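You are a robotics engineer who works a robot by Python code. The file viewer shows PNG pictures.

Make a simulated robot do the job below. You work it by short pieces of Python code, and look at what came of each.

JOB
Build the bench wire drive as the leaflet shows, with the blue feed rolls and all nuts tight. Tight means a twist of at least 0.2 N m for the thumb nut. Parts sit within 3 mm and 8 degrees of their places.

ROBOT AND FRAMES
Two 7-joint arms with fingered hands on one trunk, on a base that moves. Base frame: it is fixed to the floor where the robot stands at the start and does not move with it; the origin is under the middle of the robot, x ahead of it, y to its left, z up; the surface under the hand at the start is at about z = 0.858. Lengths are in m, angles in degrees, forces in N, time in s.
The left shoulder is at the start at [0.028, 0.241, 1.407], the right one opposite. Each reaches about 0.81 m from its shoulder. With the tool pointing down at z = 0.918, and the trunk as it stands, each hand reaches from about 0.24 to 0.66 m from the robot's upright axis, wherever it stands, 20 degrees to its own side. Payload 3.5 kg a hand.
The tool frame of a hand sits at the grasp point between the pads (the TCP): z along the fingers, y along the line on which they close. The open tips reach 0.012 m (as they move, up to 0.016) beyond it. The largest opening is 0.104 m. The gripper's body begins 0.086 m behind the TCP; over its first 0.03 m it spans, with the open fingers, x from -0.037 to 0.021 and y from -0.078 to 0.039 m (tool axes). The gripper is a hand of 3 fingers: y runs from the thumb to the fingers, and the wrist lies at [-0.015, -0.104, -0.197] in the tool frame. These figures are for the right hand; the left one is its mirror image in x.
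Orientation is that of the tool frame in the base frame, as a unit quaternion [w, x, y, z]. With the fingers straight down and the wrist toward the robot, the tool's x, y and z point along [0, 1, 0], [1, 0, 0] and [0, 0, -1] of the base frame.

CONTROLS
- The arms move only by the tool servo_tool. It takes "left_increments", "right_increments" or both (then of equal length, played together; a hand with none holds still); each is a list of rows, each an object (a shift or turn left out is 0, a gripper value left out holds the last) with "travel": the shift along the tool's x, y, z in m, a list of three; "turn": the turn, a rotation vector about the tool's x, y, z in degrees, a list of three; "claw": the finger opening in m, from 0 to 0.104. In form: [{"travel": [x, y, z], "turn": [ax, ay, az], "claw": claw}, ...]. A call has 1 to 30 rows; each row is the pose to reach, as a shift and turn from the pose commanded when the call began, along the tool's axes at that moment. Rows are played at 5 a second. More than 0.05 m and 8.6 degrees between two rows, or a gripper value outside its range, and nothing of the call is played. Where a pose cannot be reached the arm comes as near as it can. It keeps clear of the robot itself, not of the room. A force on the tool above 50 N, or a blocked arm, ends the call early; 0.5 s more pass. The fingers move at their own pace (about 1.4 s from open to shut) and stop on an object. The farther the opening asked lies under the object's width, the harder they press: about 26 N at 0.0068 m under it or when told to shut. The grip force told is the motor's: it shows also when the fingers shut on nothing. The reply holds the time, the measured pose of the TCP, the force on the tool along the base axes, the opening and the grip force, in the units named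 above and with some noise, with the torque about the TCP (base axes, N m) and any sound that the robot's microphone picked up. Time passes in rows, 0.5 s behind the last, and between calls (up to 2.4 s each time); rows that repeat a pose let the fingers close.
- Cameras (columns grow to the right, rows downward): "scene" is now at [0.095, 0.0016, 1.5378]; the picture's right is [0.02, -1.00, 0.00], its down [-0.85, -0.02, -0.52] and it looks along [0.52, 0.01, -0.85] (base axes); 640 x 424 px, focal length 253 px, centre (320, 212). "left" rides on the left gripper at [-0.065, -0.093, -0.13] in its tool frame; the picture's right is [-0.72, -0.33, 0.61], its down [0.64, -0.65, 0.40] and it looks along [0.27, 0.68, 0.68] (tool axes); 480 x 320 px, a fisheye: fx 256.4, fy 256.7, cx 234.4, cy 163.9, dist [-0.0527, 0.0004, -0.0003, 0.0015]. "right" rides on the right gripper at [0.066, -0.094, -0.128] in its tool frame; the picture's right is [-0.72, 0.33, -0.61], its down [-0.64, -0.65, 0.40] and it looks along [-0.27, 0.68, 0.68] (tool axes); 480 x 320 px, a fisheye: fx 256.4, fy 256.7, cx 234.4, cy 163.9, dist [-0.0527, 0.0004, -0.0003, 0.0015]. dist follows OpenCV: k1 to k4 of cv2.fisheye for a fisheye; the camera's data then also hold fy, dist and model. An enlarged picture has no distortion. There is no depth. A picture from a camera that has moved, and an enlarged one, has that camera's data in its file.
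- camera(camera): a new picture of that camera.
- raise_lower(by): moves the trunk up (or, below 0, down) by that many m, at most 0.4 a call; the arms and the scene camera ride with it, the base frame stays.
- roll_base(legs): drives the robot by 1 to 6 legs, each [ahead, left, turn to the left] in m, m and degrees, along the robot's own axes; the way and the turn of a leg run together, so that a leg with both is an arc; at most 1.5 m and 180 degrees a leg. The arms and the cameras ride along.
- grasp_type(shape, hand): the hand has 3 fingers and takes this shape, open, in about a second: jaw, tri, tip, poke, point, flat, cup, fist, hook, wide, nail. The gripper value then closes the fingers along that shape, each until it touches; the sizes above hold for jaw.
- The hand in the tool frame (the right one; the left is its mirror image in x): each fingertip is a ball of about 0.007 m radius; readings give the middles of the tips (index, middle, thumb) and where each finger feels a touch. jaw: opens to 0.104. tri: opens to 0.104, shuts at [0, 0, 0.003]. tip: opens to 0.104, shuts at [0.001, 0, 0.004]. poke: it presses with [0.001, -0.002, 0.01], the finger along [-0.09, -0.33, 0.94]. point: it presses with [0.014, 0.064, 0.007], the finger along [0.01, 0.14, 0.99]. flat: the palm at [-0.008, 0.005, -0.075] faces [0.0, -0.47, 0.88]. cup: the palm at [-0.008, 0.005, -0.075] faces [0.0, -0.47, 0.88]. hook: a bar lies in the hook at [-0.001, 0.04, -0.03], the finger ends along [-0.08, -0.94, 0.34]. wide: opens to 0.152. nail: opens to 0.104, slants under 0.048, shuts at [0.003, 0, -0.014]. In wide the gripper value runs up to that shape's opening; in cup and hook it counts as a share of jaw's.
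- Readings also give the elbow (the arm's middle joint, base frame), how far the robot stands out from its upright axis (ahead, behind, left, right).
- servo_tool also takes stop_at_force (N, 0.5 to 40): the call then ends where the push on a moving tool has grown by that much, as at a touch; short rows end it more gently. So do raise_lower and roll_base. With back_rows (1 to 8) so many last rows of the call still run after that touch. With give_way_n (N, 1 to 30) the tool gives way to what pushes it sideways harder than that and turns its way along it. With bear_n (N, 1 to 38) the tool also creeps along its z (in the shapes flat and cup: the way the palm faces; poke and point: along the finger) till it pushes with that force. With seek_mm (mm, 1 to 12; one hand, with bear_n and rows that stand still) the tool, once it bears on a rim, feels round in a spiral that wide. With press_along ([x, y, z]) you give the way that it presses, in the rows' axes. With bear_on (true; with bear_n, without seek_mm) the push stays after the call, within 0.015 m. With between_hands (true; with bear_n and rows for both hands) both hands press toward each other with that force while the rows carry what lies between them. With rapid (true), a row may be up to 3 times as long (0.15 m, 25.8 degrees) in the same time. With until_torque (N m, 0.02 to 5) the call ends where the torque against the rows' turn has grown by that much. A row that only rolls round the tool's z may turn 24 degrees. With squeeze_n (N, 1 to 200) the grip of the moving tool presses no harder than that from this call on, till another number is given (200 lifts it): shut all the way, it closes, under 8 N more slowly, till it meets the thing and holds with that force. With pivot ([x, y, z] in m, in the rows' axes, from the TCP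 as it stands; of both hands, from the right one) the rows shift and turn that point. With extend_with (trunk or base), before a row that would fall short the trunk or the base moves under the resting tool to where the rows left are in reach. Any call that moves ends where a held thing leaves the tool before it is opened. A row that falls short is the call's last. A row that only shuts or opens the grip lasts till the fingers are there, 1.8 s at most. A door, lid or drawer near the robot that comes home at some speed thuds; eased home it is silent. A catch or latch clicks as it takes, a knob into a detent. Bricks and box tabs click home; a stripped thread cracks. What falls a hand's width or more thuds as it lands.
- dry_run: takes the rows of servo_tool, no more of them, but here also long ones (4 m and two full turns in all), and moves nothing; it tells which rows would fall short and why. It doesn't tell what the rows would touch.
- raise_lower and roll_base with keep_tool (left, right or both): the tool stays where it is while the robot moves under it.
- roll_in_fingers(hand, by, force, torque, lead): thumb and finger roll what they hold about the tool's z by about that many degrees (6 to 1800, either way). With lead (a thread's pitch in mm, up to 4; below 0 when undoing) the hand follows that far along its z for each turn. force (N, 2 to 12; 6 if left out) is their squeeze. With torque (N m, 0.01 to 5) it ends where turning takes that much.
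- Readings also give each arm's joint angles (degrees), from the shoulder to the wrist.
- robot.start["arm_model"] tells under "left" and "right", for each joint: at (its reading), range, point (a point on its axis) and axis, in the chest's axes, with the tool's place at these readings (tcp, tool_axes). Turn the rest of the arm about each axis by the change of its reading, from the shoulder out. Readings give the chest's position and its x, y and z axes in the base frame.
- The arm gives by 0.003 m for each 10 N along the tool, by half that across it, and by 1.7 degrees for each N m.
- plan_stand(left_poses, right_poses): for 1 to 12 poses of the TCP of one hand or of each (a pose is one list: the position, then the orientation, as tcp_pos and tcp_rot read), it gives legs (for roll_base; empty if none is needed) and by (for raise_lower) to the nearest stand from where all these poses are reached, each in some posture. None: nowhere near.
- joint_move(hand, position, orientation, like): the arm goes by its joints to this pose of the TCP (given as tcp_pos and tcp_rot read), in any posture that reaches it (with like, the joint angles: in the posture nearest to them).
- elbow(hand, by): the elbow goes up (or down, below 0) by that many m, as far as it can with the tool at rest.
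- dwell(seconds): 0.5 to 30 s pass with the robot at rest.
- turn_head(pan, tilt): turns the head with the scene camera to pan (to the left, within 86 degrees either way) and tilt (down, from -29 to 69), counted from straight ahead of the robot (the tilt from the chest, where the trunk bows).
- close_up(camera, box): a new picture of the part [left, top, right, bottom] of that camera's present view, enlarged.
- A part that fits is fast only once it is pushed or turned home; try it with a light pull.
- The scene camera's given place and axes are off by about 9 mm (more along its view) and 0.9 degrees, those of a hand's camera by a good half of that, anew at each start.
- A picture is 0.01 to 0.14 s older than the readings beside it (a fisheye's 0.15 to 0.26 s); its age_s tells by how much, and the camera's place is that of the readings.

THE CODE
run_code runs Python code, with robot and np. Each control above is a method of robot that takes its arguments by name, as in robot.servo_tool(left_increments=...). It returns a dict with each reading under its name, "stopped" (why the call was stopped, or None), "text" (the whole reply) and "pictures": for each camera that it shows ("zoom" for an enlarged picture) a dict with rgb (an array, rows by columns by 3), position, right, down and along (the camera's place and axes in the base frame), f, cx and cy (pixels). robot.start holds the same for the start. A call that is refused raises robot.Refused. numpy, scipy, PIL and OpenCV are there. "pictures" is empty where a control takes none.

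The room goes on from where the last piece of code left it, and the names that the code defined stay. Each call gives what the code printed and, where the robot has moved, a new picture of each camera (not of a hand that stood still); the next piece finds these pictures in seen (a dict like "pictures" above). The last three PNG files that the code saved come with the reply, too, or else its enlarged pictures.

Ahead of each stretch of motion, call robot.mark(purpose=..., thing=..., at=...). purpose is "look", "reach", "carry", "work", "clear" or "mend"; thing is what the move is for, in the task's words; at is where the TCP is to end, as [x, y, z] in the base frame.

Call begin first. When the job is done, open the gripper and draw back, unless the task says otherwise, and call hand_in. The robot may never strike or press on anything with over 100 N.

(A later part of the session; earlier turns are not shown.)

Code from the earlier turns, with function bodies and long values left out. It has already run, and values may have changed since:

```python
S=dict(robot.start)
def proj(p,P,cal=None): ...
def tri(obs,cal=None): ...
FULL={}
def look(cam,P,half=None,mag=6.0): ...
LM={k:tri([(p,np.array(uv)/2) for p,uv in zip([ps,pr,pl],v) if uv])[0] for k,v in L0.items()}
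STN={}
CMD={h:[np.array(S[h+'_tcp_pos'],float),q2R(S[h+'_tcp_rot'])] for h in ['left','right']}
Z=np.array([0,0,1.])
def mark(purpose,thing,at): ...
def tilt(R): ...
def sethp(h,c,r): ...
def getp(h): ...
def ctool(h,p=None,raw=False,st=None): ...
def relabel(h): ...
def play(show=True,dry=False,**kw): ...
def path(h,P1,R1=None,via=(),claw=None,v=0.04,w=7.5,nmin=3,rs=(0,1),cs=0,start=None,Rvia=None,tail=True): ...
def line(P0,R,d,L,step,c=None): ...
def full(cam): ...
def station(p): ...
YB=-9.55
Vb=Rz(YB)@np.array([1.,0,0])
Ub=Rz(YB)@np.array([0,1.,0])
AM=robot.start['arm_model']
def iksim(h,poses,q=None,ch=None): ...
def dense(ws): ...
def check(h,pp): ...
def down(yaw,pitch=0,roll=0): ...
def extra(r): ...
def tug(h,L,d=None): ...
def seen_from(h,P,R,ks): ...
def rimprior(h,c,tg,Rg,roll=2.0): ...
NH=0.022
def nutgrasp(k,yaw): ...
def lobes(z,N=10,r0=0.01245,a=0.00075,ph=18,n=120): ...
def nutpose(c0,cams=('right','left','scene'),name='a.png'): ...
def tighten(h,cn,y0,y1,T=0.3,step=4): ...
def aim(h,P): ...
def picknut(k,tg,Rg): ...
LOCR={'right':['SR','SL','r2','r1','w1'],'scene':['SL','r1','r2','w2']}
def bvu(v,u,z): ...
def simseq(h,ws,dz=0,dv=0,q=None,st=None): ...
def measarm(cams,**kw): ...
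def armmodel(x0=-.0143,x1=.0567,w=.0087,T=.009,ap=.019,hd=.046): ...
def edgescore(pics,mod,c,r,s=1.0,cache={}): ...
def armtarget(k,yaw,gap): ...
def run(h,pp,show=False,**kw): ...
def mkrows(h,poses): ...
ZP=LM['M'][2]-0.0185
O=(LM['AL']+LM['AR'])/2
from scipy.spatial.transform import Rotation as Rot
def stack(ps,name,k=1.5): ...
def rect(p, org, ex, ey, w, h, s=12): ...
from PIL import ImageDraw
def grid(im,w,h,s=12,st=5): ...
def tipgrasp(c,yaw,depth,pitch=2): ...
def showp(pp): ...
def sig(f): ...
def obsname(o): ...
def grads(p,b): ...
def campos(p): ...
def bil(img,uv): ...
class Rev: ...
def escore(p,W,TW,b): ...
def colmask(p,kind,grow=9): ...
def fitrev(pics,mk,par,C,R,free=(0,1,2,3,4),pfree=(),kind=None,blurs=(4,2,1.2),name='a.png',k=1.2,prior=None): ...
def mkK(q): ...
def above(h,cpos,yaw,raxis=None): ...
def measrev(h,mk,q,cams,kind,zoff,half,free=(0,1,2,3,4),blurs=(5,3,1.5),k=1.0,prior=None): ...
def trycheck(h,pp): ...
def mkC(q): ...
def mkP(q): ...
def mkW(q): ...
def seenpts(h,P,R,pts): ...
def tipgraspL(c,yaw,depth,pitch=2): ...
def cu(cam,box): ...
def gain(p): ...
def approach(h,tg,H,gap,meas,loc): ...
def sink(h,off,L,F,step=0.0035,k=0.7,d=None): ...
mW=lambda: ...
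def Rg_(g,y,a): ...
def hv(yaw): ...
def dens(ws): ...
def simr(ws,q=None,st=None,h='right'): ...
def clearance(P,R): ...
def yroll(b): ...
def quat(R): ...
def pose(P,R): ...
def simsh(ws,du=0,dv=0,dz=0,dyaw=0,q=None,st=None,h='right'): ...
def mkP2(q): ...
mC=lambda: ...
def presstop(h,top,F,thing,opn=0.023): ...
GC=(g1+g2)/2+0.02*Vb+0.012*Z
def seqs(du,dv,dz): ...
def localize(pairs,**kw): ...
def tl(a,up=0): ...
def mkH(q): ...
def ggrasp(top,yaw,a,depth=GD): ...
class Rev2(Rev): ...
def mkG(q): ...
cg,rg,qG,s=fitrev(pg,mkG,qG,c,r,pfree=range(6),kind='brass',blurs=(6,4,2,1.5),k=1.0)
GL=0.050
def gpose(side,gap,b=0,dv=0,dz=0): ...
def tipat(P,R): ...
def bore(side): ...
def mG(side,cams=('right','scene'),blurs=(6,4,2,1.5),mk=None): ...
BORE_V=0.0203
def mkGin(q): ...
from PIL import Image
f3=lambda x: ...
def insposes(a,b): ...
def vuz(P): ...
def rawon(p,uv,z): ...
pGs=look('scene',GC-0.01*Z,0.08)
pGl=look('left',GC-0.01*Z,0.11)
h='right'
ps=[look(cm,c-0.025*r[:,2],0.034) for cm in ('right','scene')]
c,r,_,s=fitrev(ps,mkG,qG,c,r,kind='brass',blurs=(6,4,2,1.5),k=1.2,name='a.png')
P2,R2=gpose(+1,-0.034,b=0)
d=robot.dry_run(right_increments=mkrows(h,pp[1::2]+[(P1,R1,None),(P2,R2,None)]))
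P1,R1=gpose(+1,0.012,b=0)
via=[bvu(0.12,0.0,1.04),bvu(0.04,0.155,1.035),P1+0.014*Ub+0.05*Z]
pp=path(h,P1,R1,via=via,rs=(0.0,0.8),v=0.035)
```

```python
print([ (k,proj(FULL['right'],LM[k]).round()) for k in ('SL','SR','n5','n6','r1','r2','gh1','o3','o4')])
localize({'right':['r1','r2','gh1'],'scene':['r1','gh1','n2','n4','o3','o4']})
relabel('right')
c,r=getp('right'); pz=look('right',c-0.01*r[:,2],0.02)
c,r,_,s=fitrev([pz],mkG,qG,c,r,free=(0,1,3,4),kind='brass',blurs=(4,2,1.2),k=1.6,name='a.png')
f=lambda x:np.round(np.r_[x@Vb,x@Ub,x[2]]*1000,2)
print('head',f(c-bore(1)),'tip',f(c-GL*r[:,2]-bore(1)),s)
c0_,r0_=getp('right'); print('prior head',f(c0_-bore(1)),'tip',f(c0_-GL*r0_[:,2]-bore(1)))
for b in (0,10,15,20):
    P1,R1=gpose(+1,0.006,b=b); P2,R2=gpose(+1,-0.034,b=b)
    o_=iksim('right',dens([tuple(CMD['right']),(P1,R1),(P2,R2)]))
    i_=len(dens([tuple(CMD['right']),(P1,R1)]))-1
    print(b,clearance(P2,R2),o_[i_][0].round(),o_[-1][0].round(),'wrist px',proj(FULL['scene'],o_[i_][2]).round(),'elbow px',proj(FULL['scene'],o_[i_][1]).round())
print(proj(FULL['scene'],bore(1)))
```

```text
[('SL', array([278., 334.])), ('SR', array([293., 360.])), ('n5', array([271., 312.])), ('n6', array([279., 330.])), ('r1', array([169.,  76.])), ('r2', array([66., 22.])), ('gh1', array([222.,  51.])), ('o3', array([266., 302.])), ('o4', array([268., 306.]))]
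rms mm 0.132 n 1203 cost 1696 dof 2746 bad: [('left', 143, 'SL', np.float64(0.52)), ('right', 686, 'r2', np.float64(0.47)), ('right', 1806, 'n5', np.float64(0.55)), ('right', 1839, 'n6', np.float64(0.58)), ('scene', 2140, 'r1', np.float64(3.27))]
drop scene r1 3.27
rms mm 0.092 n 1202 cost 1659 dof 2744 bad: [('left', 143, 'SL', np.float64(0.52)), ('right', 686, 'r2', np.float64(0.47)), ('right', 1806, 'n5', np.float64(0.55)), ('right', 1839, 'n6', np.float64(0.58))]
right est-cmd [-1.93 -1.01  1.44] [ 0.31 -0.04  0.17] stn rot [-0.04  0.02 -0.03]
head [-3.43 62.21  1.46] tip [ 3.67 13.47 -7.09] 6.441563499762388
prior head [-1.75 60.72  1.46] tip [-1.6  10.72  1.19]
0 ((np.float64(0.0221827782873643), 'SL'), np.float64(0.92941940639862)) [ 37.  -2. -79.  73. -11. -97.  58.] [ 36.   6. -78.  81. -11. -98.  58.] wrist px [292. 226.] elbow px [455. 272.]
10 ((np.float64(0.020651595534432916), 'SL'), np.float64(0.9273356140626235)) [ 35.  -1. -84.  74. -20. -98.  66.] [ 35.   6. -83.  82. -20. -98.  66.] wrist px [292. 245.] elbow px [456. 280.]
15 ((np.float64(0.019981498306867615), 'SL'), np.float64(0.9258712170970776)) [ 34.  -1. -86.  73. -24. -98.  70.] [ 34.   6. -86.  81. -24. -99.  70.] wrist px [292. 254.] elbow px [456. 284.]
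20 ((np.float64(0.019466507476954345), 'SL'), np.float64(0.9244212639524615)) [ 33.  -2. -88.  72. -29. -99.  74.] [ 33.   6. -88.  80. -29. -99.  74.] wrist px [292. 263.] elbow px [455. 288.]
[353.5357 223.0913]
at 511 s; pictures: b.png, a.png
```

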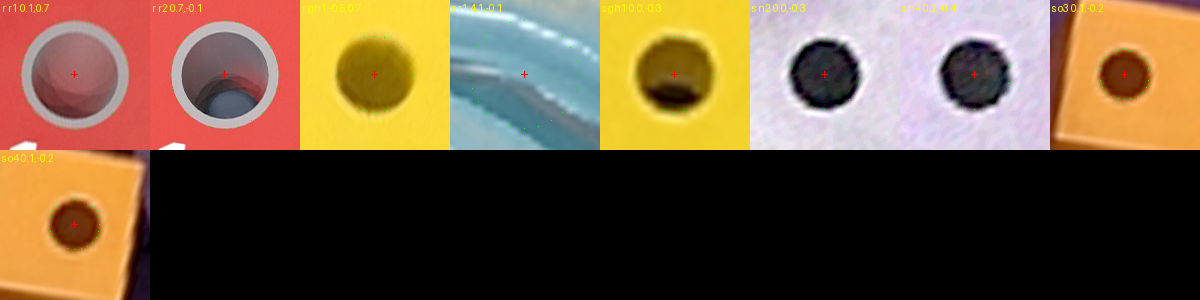

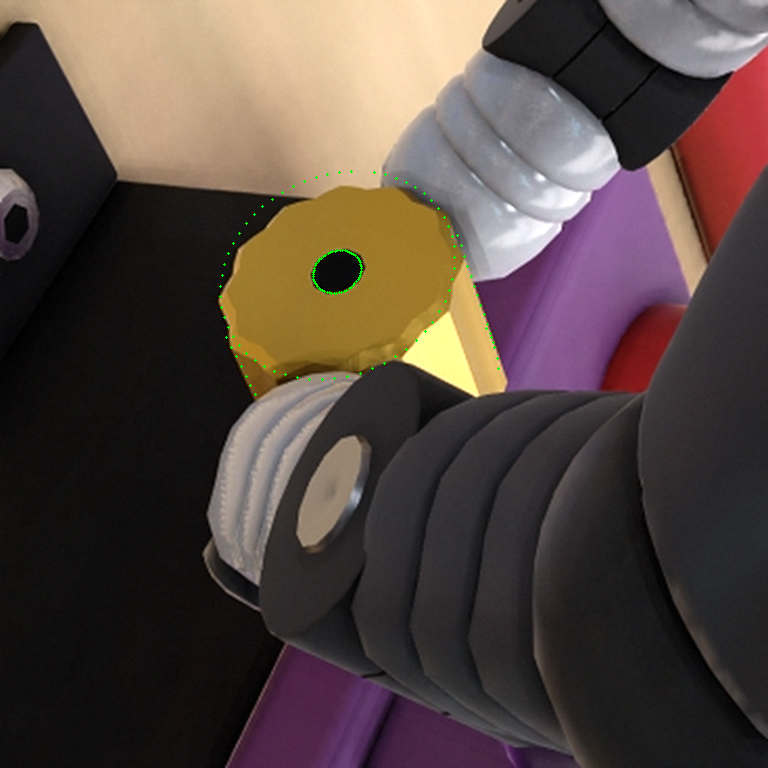

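```python
P1,R1=gpose(+1,0.007,b=16)
run(h,path(h,P1,R1,v=0.004,w=5,nmin=4,tail=False))
localize({'right':['r1','r2','gh1'],'scene':['gh1','n2','n4','o3','o4','n5','n6']})
relabel('right')
c,r,t=mG(+1,cams=('scene','right'))
stack([look('scene',bore(1)+0.025*Ub,0.04)],'c.png',1.8)
```

```text
check right: elbow u 0.054 z 1.157 ik err 0.0 end q [ 34.  -2. -86.  73. -25. -98.  71.] margin [100.  21.  61.  70. 139.  17. 101.]
right 4 rows t 512.4 [0.4784, 0.149, 0.9415] F [0.6, 0.5, -0.8] open 0.0136 6.1 []
rms mm 0.092 n 1212 cost 1677 dof 2767 bad: [('left', 143, 'SL', np.float64(0.52)), ('right', 686, 'r2', np.float64(0.47)), ('right', 1806, 'n5', np.float64(0.55)), ('right', 1839, 'n6', np.float64(0.58))]
right est-cmd [0.73 0.8  0.19] [0.02 0.17 0.11] stn rot [ 0.02 -0.11  0.02]
in hand [6.53 2.03 5.22] tilt (np.float64(5.42), np.float64(56.77))
tip (v,out,z) [ 2.15  5.72 -3.08] head top [ 2.52 55.71 -2.26] axis err (v,z) deg [0.43 0.94] score 16.1
at 512 s; pictures: scene, right, b.png, a.png, c.png
```

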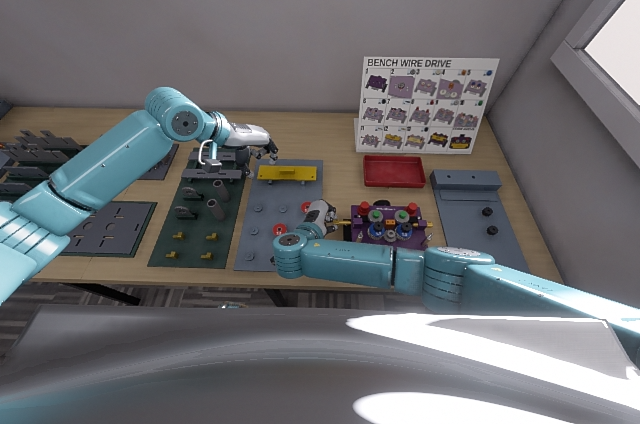

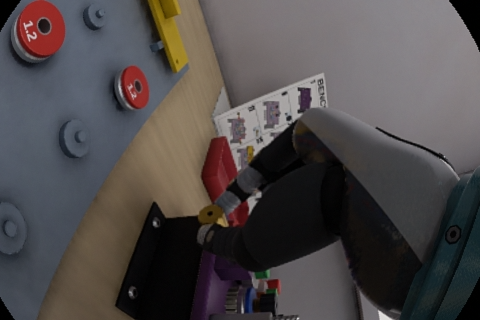

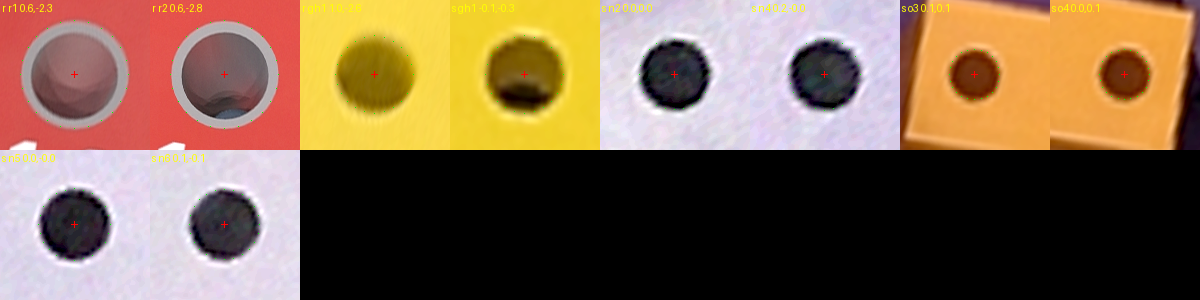

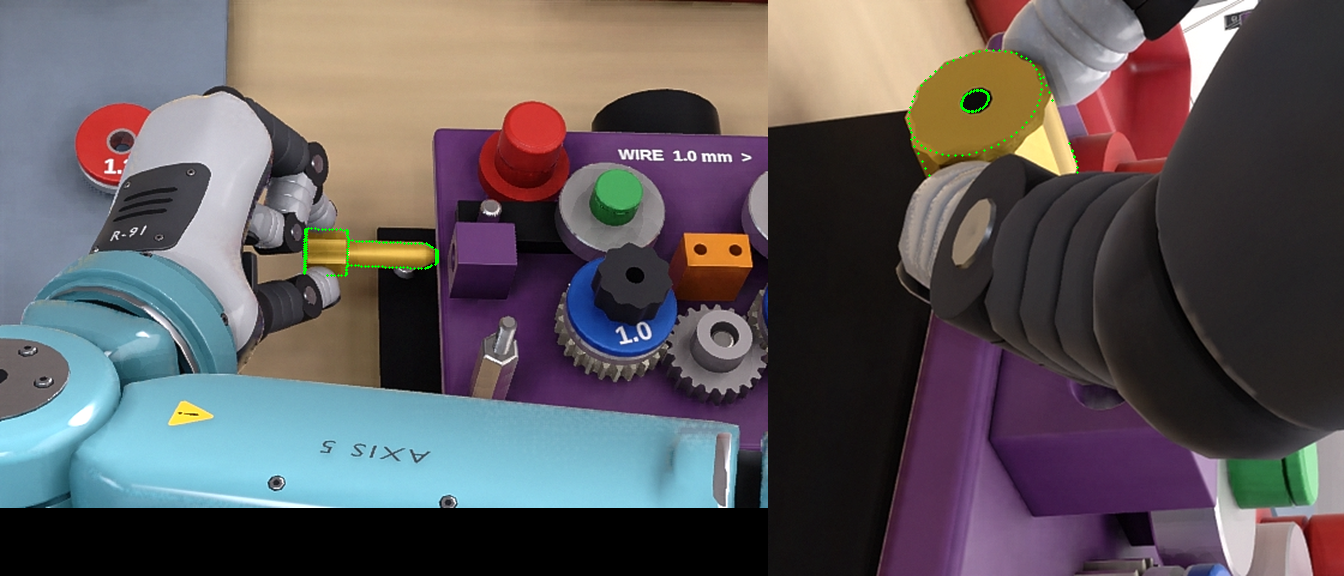

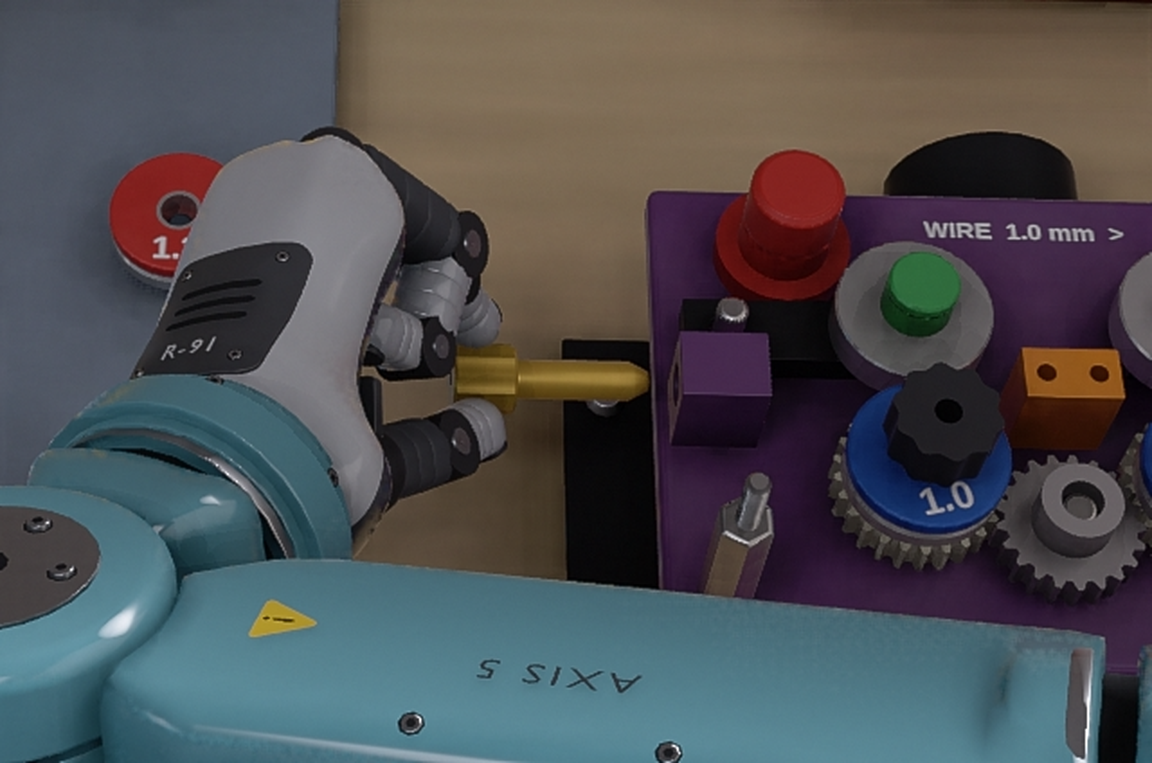

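```python
pzr=look('right',bore(1)+0.01*Ub,0.03)
I=Image.fromarray(np.clip(pzr['rgb']*1.8,0,255).astype(np.uint8)).resize((960,960),Image.LANCZOS);D=ImageDraw.Draw(I)
th=np.linspace(0,2*np.pi,40)
def dots(D,p,P,k,col):
    for u,v in (proj(p,P)+0.5)*k: D.ellipse([u-1.2,v-1.2,u+1.2,v+1.2],fill=col)
dots(D,pzr,bore(1)+0.0055*(np.outer(np.cos(th),Vb)+np.outer(np.sin(th),Z)),2,(0,255,0))
dots(D,pzr,np.array([bvu(BORE_V-0.01,0.097,ZP+z_) for z_ in np.linspace(0,0.03,16)]),2,(255,255,0))
I.save('a.png')
pzs=look('scene',bore(1)+0.01*Ub,0.01)
I=Image.fromarray(np.clip(pzs['rgb']*1.8,0,255).astype(np.uint8)).resize((1600,1060),Image.LANCZOS);D=ImageDraw.Draw(I)
dots(D,pzs,bore(1)+0.0055*(np.outer(np.cos(th),Vb)+np.outer(np.sin(th),Z)),2.5,(0,255,0))
dots(D,pzs,np.array([bvu(BORE_V-0.01,0.097,ZP+z_) for z_ in np.linspace(0,0.03,16)]),2.5,(255,255,0))
t,R=ctool('right')
dots(D,pzs,np.array([t+R@np.array(x) for x in S['right_fingertips']]),2.5,(255,0,0))
I.save('b.png')
print(S['right_fingertips'],S.get('right_touch'))
```

```text
[[0.0005, 0.0143, 0.0038], [-0.0078, -0.0023, -0.0591], [0.0009, -0.0137, 0.0029]] [[0.0003, 0.0084, 0.0055], None, [0.0016, -0.0082, 0.0054]]
at 512 s; pictures: a.png, b.png
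```

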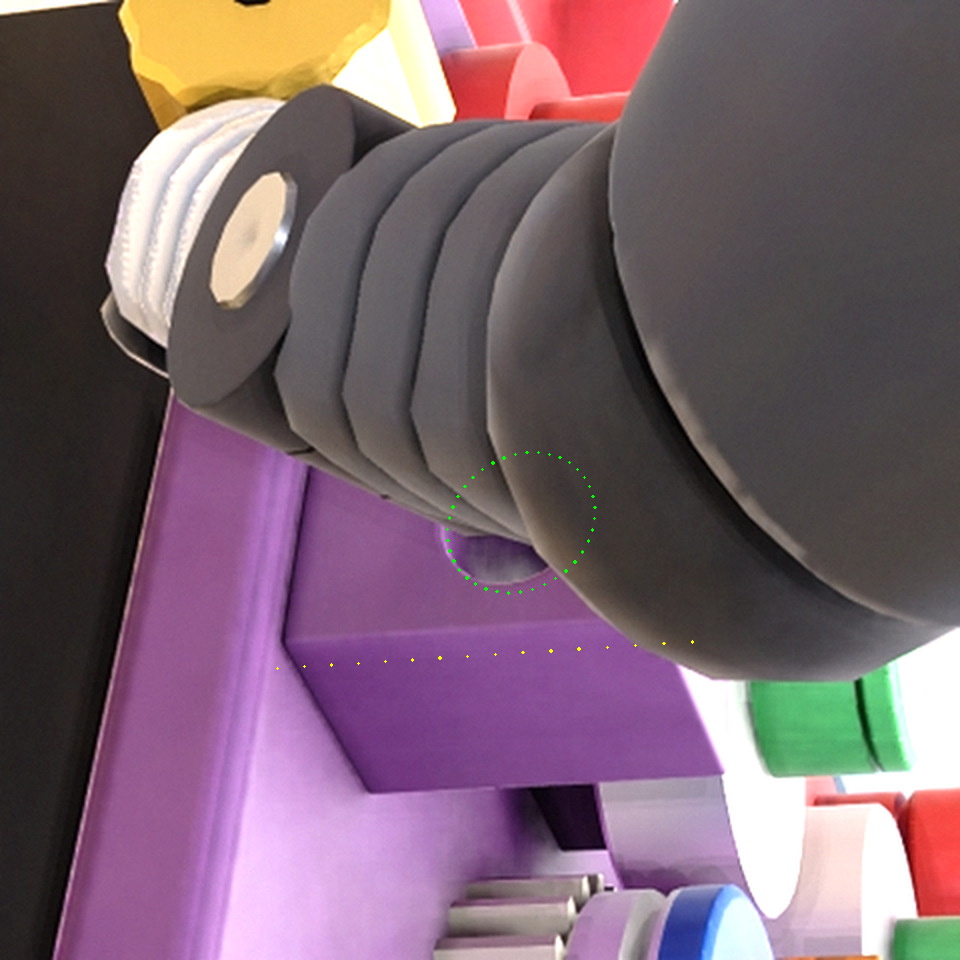

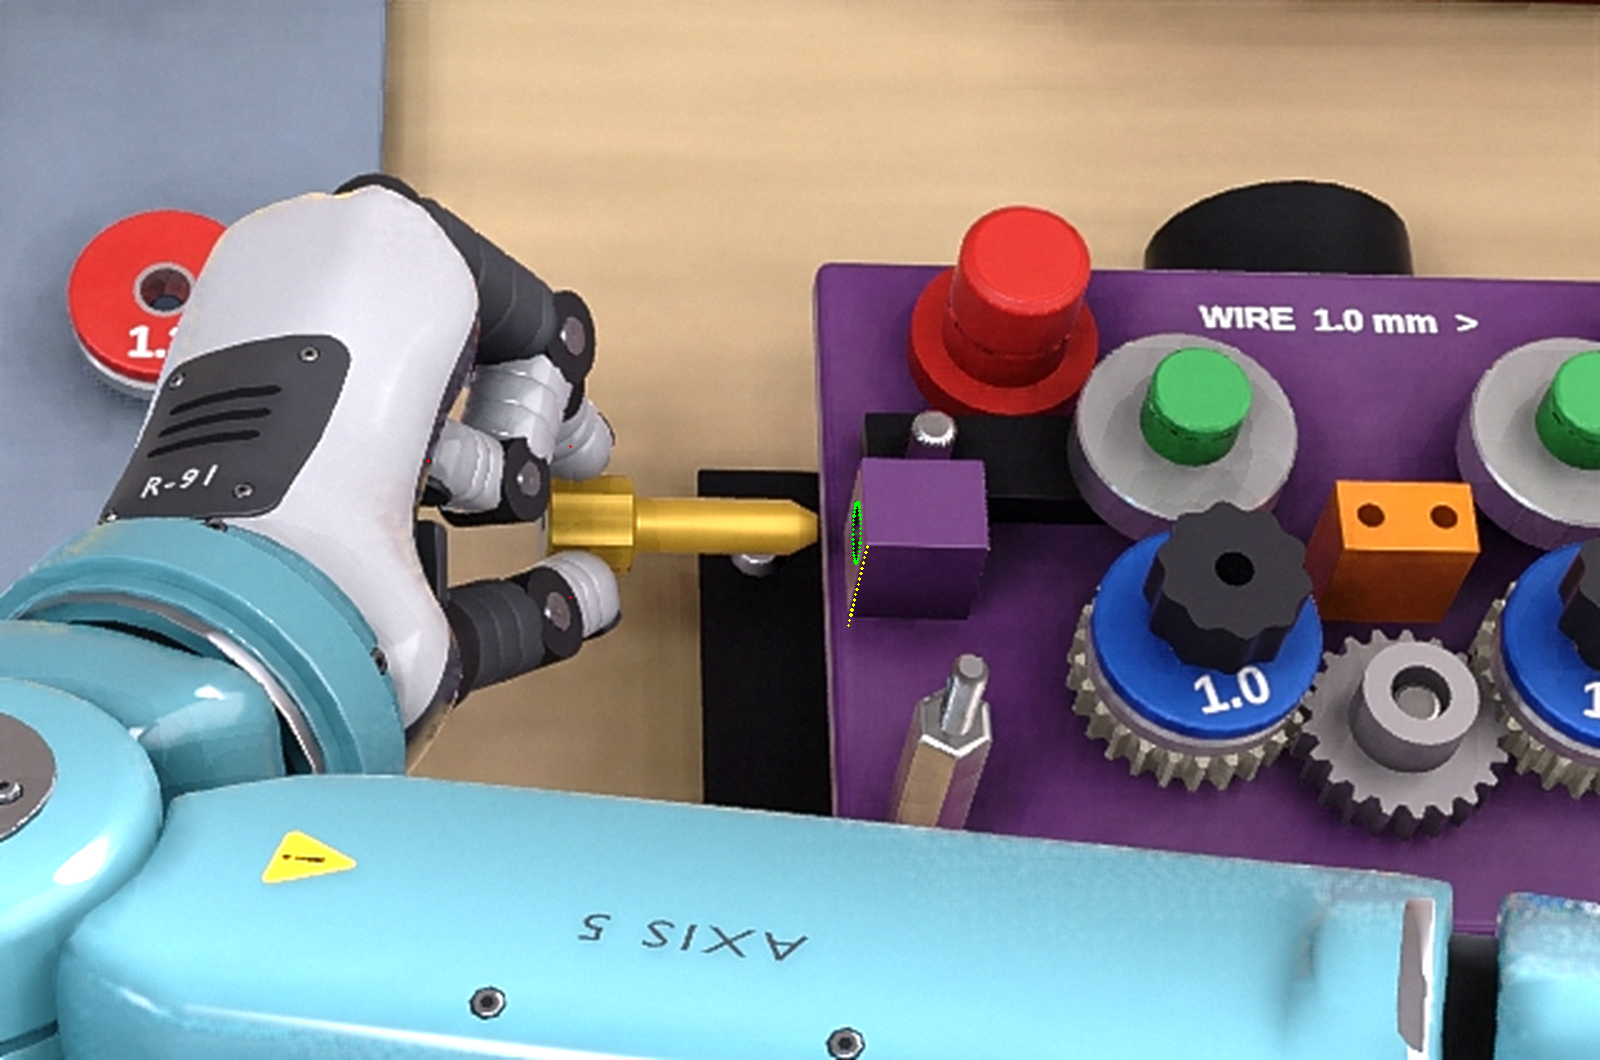

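```python
P1,R1=gpose(+1,0.003,b=16,dv=0.0001,dz=-0.0002)
P0,Rs=CMD[h]; print(f(P1-P0),np.degrees(Rot.from_matrix(R1@Rs.T).as_rotvec()).round(2))
mark('work','left brass guide',P1-0.037*Ub)
rows=[(P0+0.8*(P1-P0),R1,None),(P1,R1,None)]+line(P1,R1,-Ub,0.018,0.003)
r=play(right=rows,stop_at_force=3.5,show=False); print(r['stopped'],S['right_force'],S['right_wrist_torque'],S['right_fingertips'],extra(r))
full('right');full('scene')
stack([look('scene',bore(1)+0.015*Ub,0.01)],'c.png',2.2)
```

```text
[-2.43 -2.62  2.09] [-0.96 -0.05  0.43]
None [-0.2, -0.4, -0.6] [0.03, -0.03, 0.01] [[0.0005, 0.0143, 0.0038], [-0.0078, -0.0023, -0.0591], [0.0009, -0.0137, 0.0029]] []
at 514 s; pictures: scene, right, c.png
```

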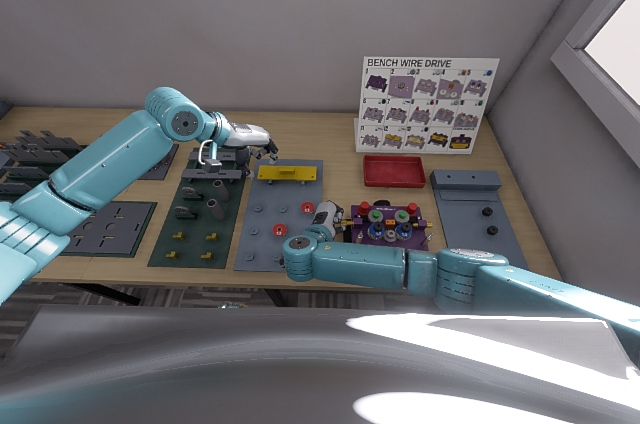

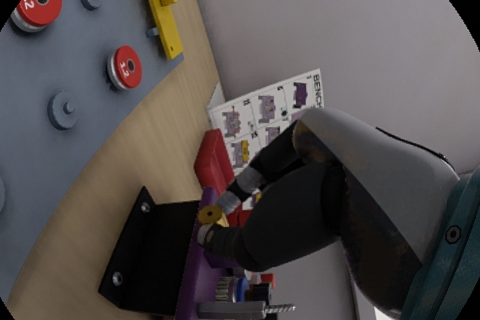

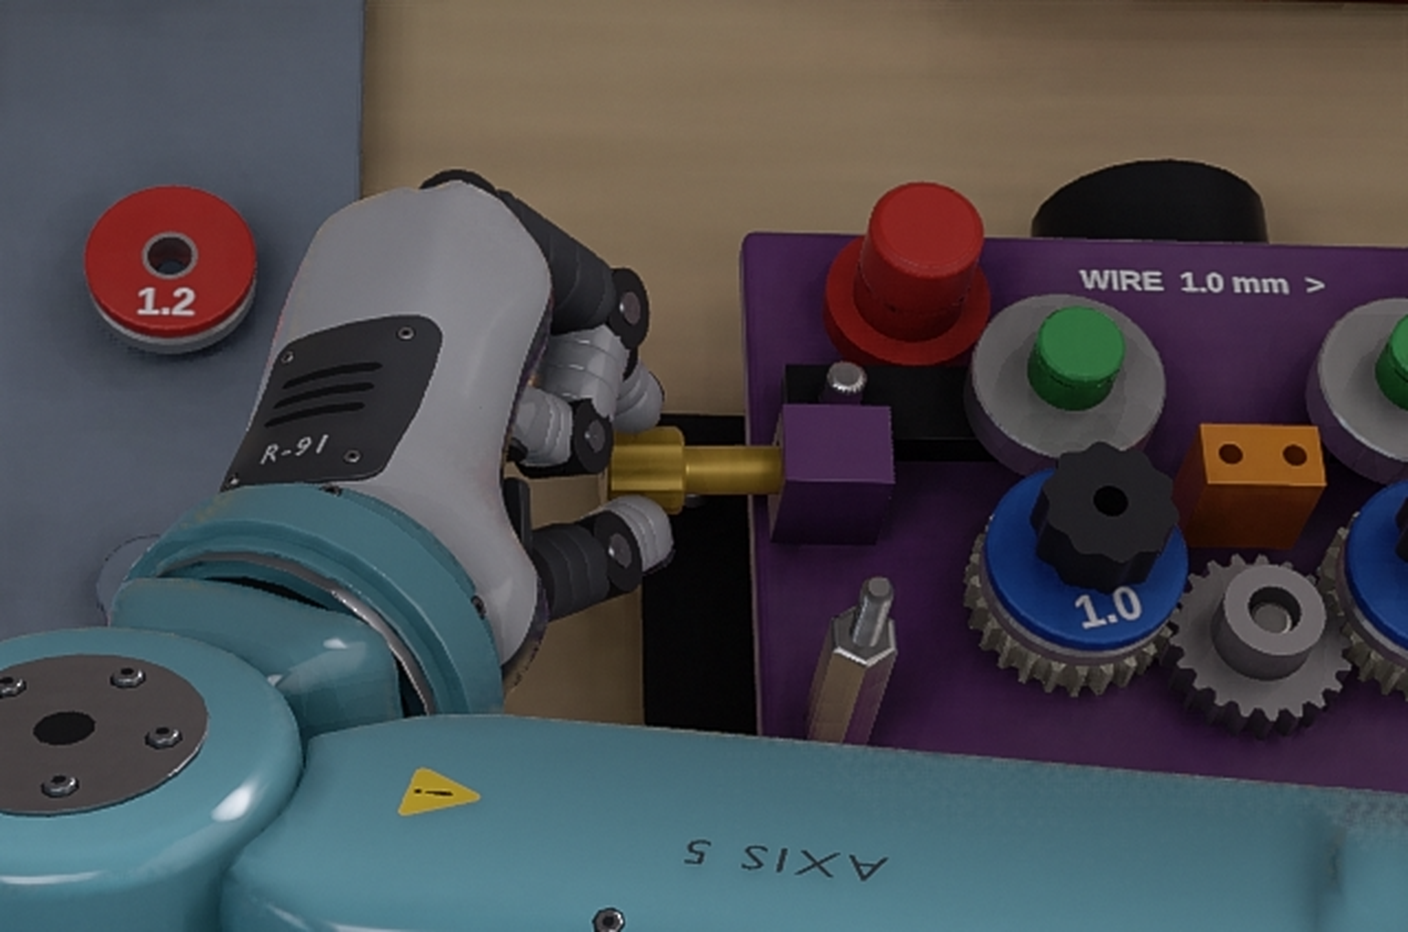

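```python
P1,R1=CMD[h][0].copy(),CMD[h][1].copy()
r=play(right=line(P1,R1,-Ub,0.026,0.0035),stop_at_force=5,show=False); print(r['stopped'],S['right_force'],S['right_wrist_torque'],S['right_fingertips'],S.get('right_touch'),extra(r), f(CMD[h][0]-P1))
full('right');full('scene')
stack([look('scene',bore(1)+0.005*Ub,0.01)],'c.png',2.2)
stack([look('right',bore(1)+0.005*Ub,0.025)],'a.png',1.6)
```

```text
stopped in row 8 (right hand): the force on the tool changed by as much as was asked; the commanded pose now lies on the row's line, as far along as the tool got [-0.9, 2.1, 1.1] [0.0, -0.01, 0.01] [[0.0021, 0.0127, 0.0032], [-0.0078, -0.0023, -0.0591], [0.0013, -0.0121, 0.0031]] [[0.0033, 0.0091, 0.0055], None, [0.0024, -0.0076, 0.0047]] [] [  0.19 -22.     1.32]
at 517 s; pictures: scene, right, c.png, a.png
```

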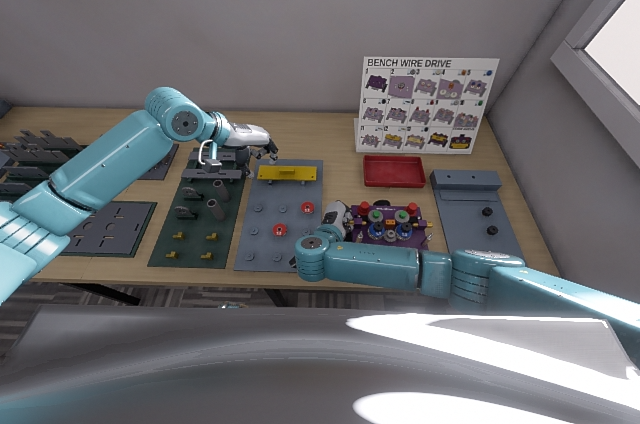

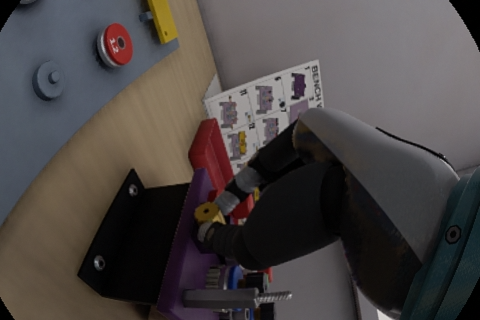

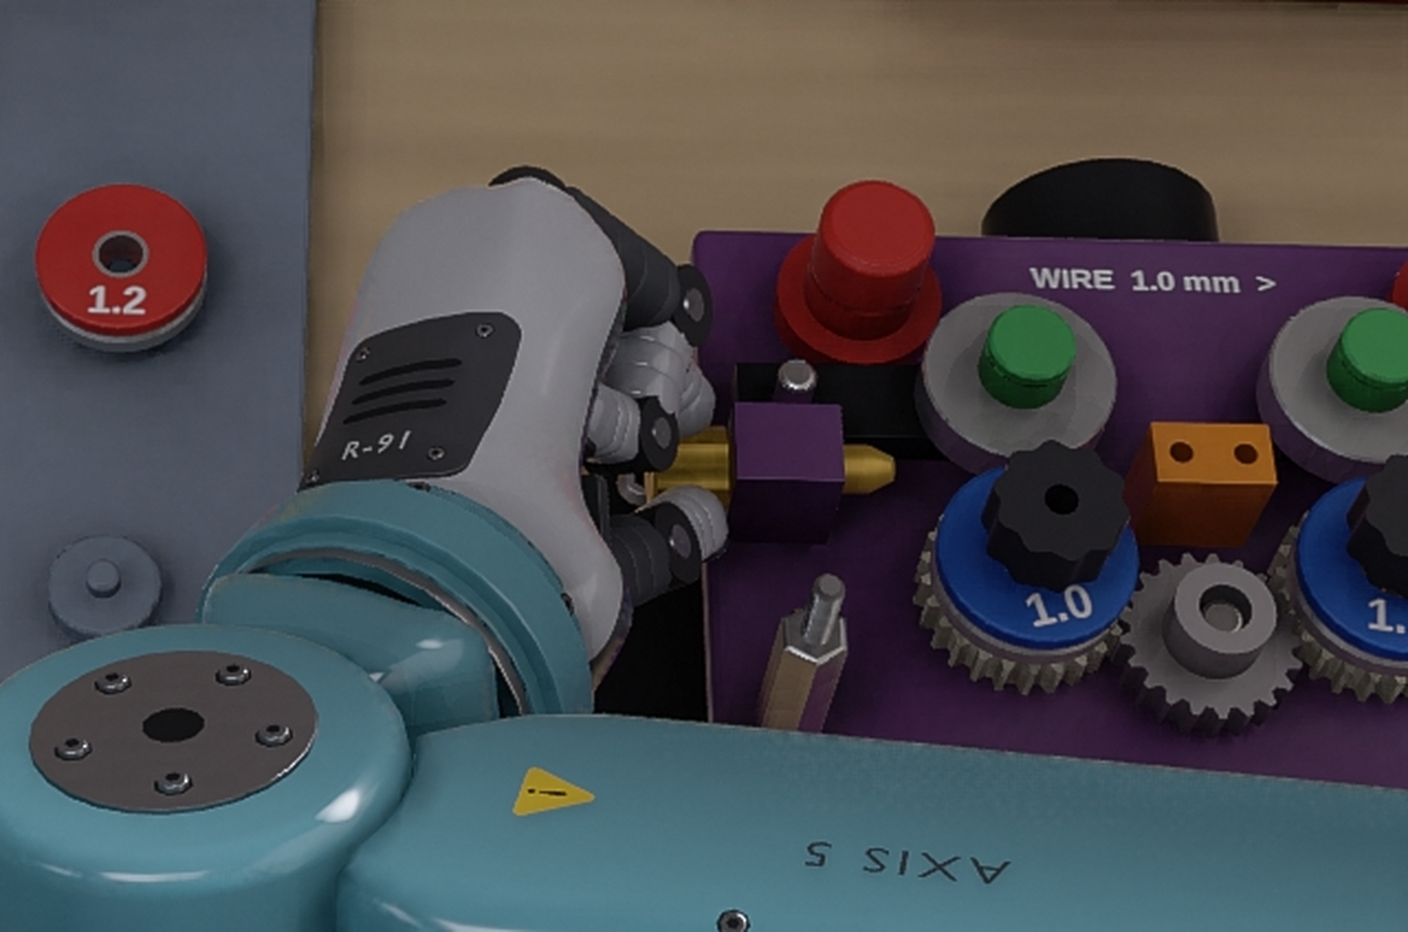

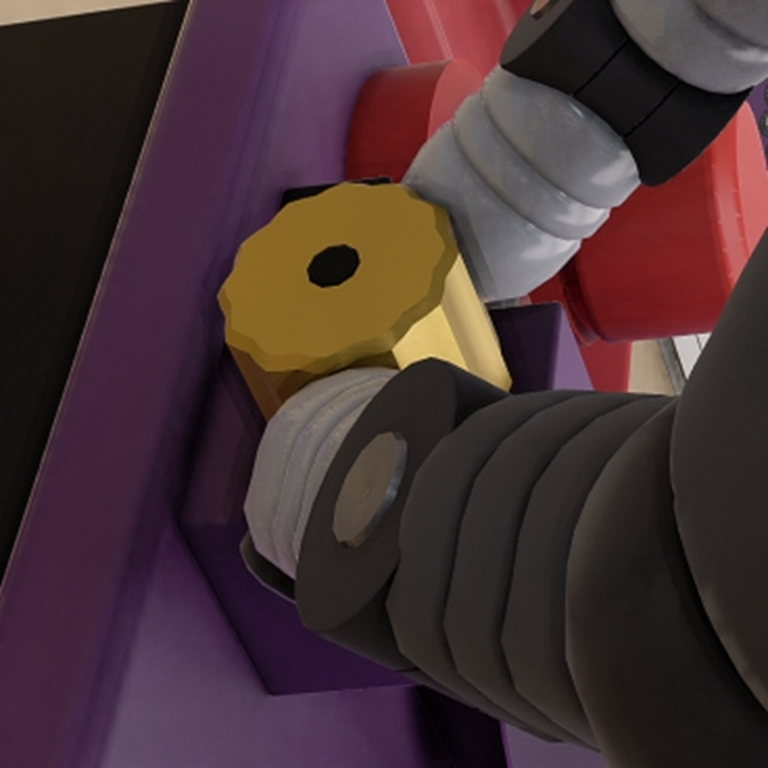

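```python
localize({'scene':['gh1','n2','n4','o3','o4','n5','n6']})
def guidedepth(side,cams=('scene',)):
    r_=np.c_[Vb,np.cross(side*Ub,Vb),side*Ub]; c_=bore(side)+side*0.016*Ub
    ps=[look(cm,bore(side),0.03) for cm in cams]
    c_,r_,_,s=fitrev(ps,mkGin,qG,c_,r_,free=(0,2),kind='brass',blurs=(4,2,1.2),k=2,name='c.png')
    d=c_-bore(side); print('head top v %.1f out %.1f'%(d@Vb*1e3,d@Ub*side*1e3),round(s,1))
guidedepth(1)
```

```text
rms mm 0.093 n 1219 cost 1679 dof 2781 bad: [('left', 143, 'SL', np.float64(0.52)), ('right', 686, 'r2', np.float64(0.47)), ('right', 1806, 'n5', np.float64(0.55)), ('right', 1839, 'n6', np.float64(0.58))]
head top v 0.3 out 16.1 8.0
at 517 s; pictures: b.png, c.png
```

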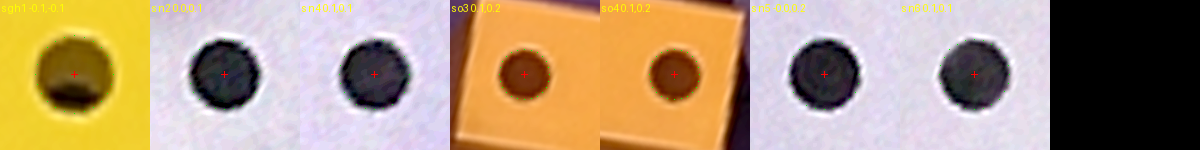

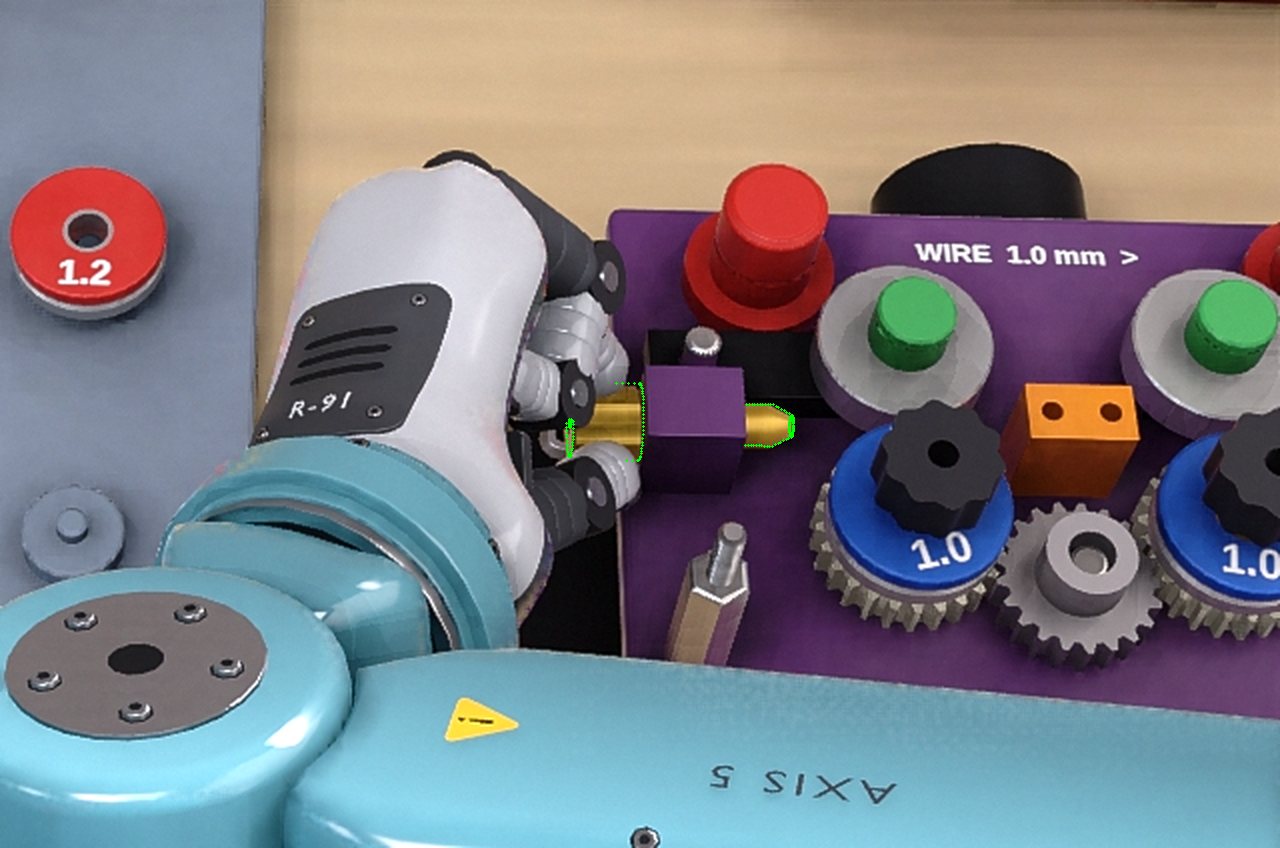

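```python
A=lambda u,v:(np.array([u,v])+0.5)/1.6-0.5
B_=lambda u,v:(np.array([u-1024,v])+0.5)/1.6-0.5
pts={'BR':((794,294),(1407,62)),'FR':((789,420),(1539,56)),'FL':((224,408),(1409,698)),'hL':((263,381),(1384,641)),'hR':((754,393),(1503,90)),'FRb':((788,430),(1548,62)),'finBR':((578,306),(1381,247)),'finFR':((580,334),(1410,249)),'finFL':((435,331),(1370,407)),'finBL':((437,304),(1343,403))}
for k,(a_,b_) in pts.items():
    X,e=tri([(pGs,A(*a_)),(pGl,B_(*b_))]); print(k,np.round(np.r_[(X-O)@Vb,(X-O)@Ub,X[2]]*1000,1),np.round(e,2))
for p_,nm in ((pGs,'a.png'),):
    im=rect(p_,np.r_[GC[:2],0.875],-Ub,Vb,0.21,0.08,s=8); Image.fromarray(im).save(nm)
```

```text
BR [271.  207.2 875.4] [0.04 0.04]
FR [214.2 206.9 874.9] [0.06 0.06]
FL [211.7 402.3 877.3] [0.21 0.21]
hL [225.2 391.1 876. ] [0.07 0.07]
hR [224.9 219.4 876.2] [0.03 0.03]
FRb [213.2 207.2 870.6] [0.04 0.04]
finBR [245.7 280.9 894.8] [0.5 0.5]
finFR [236.6 279.8 891. ] [0.3 0.3]
finFL [235.7 329.7 892.8] [0.23 0.23]
finBL [246.8 330.1 893.4] [0.22 0.22]
at 517 s; pictures: a.png
```

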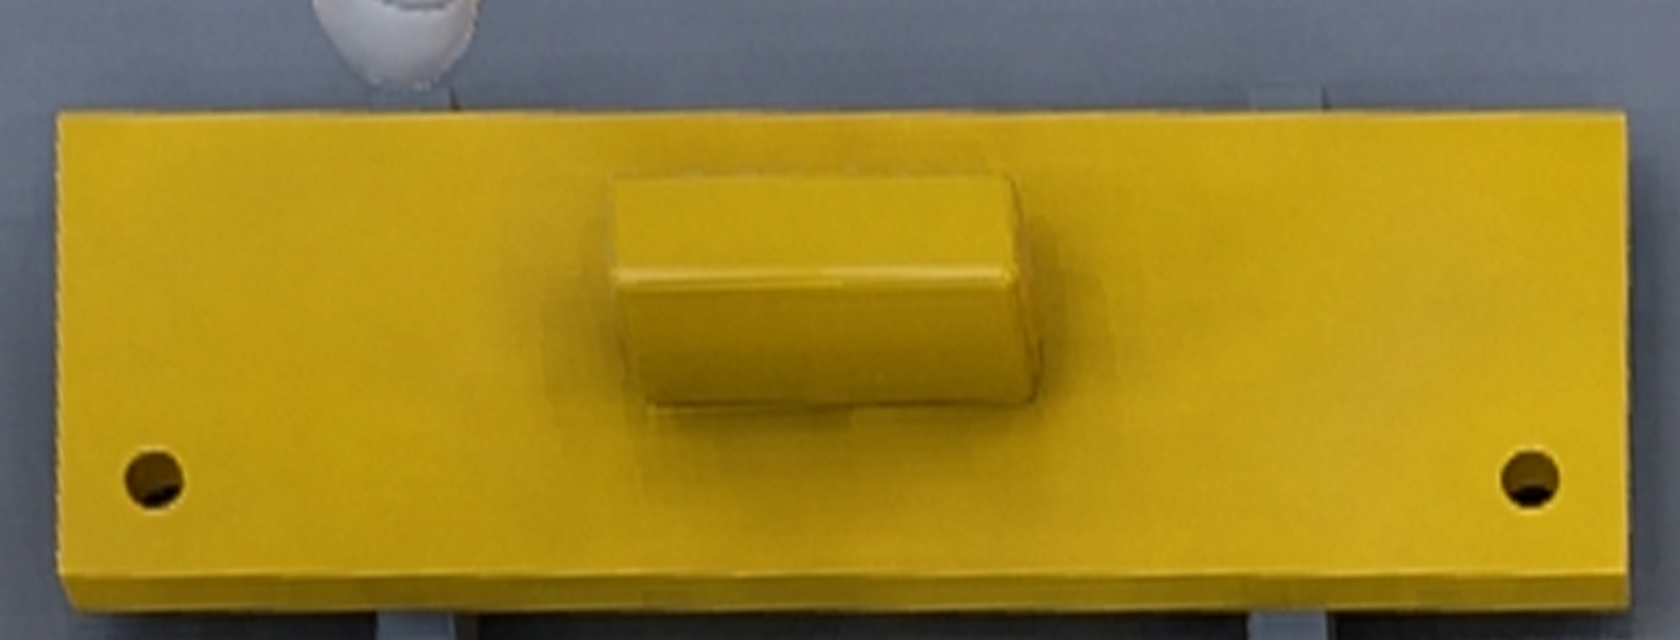

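```python
GW,GD_,GT=0.196,0.058,0.0055
GTOP=bvu(0.2427,0.3054,0.8752)
def simsh2(ws,du=0,dv=0,dz=0,h='right',q=None,st=None):
    st=st or (CMD[h][0],CMD[h][1]); sh=du*Ub+dv*Vb+dz*Z
    o=iksim(h,dens([st]+[(P-sh,R) for P,R in ws]),q=q);rg=np.array(AM[h]['range'])
    Q=np.array([x[0] for x in o]);mg=np.minimum(Q-rg[:,0],rg[:,1]-Q).min(0)
    return dict(mg=mg,err=max(x[3] for x in o),q=Q[-1],el=o[-1][1]+sh,eu=min((x[1]+sh-O)@Ub for x in o),st=(ws[-1][0]-sh,ws[-1][1]))
print(NH,LOCR)
fm=lambda s:'%d(j%d) e%.0f'%(s['mg'].min(),s['mg'].argmin()+1,s['err']*1e3)
for du,dv,dz in [(0,0,-0.1),(-0.04,0.01,-0.1),(-0.07,0.01,-0.08),(-0.07,0.01,-0.12),(-0.10,0.01,-0.08),(-0.13,0.01,-0.08)]:
    out=[]
    for lean in (0,10):
        Rl=Rot.from_rotvec(np.radians(-lean)*Vb).as_matrix()@down(YB,2)
        s=simsh2([(GTOP+0.06*Z,Rl),(GTOP+0.014*Z,Rl),(GTOP+0.06*Z,Rl)],du,dv,dz,'left')
        s2=simsh2([(bvu(0.1,0.2,1.0),Rl),(bvu(-0.0145,0,1.02),Rl),(bvu(-0.0145,0,0.985),Rl)],du,dv,dz,'left',q=s['q'],st=s['st'])
        out.append('lean%d pick %s place %s'%(lean,fm(s),fm(s2)))
    s=simsh2([(bvu(0.02,0.1,1.08),down(0,2)),(bvu(0.05,-0.2,1.02),down(-15,2)),(LM['n4']+0.03*Z,down(-15,2)),(LM['n4'],down(-15,2))],du,dv,dz,'right')
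    s2=simsh2([(LM['n4']+0.12*Z,down(0,2)),(LM['SL']+0.04*Z,down(60,2)),(LM['SL']+0.005*Z,down(60,2)),(LM['SL']+0.0*Z,down(-10,2))],du,dv,dz,'right',q=s['q'],st=s['st'])
    s3=simsh2([(LM['n4']+0.12*Z,down(0,2)),(LM['SR']+0.04*Z,down(60,2)),(LM['SR']+0.005*Z,down(60,2)),(LM['SR']+0.0*Z,down(-10,2))],du,dv,dz,'right',q=s['q'],st=s['st'])
    print(du,dv,dz,out,'| n4',fm(s),'eu %.3f'%s['eu'],'SL',fm(s2),'eu %.3f'%s2['eu'],'SR',fm(s3),'eu %.3f'%s3['eu'])
```

```text
0.022 {'right': ['SR', 'SL', 'r2', 'r1', 'w1'], 'scene': ['SL', 'r1', 'r2', 'w2']}
0 0 -0.1 ['lean0 pick 28(j2) e0 place 0(j2) e0', 'lean10 pick 31(j2) e0 place 4(j2) e0'] | n4 8(j6) e0 eu -0.337 SL 10(j6) e0 eu -0.338 SR 6(j4) e0 eu -0.347
-0.04 0.01 -0.1 ['lean0 pick 35(j2) e0 place 5(j2) e0', 'lean10 pick 37(j2) e0 place 11(j2) e0'] | n4 4(j6) e0 eu -0.362 SL 7(j6) e0 eu -0.375 SR 3(j4) e0 eu -0.384
-0.07 0.01 -0.08 ['lean0 pick 37(j2) e0 place 7(j6) e0', 'lean10 pick 39(j2) e0 place 14(j6) e0'] | n4 6(j6) e0 eu -0.383 SL 10(j6) e0 eu -0.401 SR 6(j4) e0 eu -0.409
-0.07 0.01 -0.12 ['lean0 pick 40(j2) e0 place 1(j6) e0', 'lean10 pick 42(j2) e0 place 8(j6) e0'] | n4 0(j6) e0 eu -0.372 SL 2(j6) e0 eu -0.393 SR 1(j4) e0 eu -0.401
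-0.1 0.01 -0.08 ['lean0 pick 40(j2) e0 place 6(j6) e0', 'lean10 pick 42(j2) e0 place 13(j6) e0'] | n4 6(j6) e0 eu -0.399 SL 9(j6) e0 eu -0.425 SR 7(j4) e0 eu -0.431
-0.13 0.01 -0.08 ['lean0 pick 43(j2) e0 place 5(j6) e0', 'lean10 pick 44(j2) e0 place 13(j6) e0'] | n4 6(j6) e0 eu -0.416 SL 9(j6) e0 eu -0.448 SR 8(j4) e0 eu -0.452
at 517 s; pictures: none, as the robot has not moved
```

```python
def leanR(lean,yaw=YB,pitch=2): return Rot.from_rotvec(np.radians(-lean)*Vb).as_matrix()@down(yaw,pitch)
import io,contextlib
for du,dz in [(0,-0.06),(0,-0.08),(-0.04,-0.08)]:
  for lean in (0,8,15):
    Rl=leanR(lean); sh=du*Ub+dz*Z
    ws=[(GTOP+0.06*Z,Rl),(GTOP+0.012*Z,Rl),(GTOP+0.06*Z,Rl),(bvu(0.1,0.2,1.0),Rl),(bvu(-0.0145,0,1.02),Rl),(bvu(-0.0145,0,0.983),Rl),(bvu(-0.0145,-0.015,0.983),Rl)]
    d=robot.dry_run(left_increments=mkrows('left',[(P-sh,R,None) for P,R in ws]))
    print(du,dz,lean,d['text'].split('\n')[0][:400])
```

```text
0 -0.06 0 every row is in reach
0 -0.06 8 every row is in reach
0 -0.06 15 every row is in reach
0 -0.08 0 every row is in reach
0 -0.08 8 every row is in reach
0 -0.08 15 every row is in reach
-0.04 -0.08 0 every row is in reach
-0.04 -0.08 8 every row is in reach
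-0.04 -0.08 15 every row is in reach
at 517 s; pictures: scene
```

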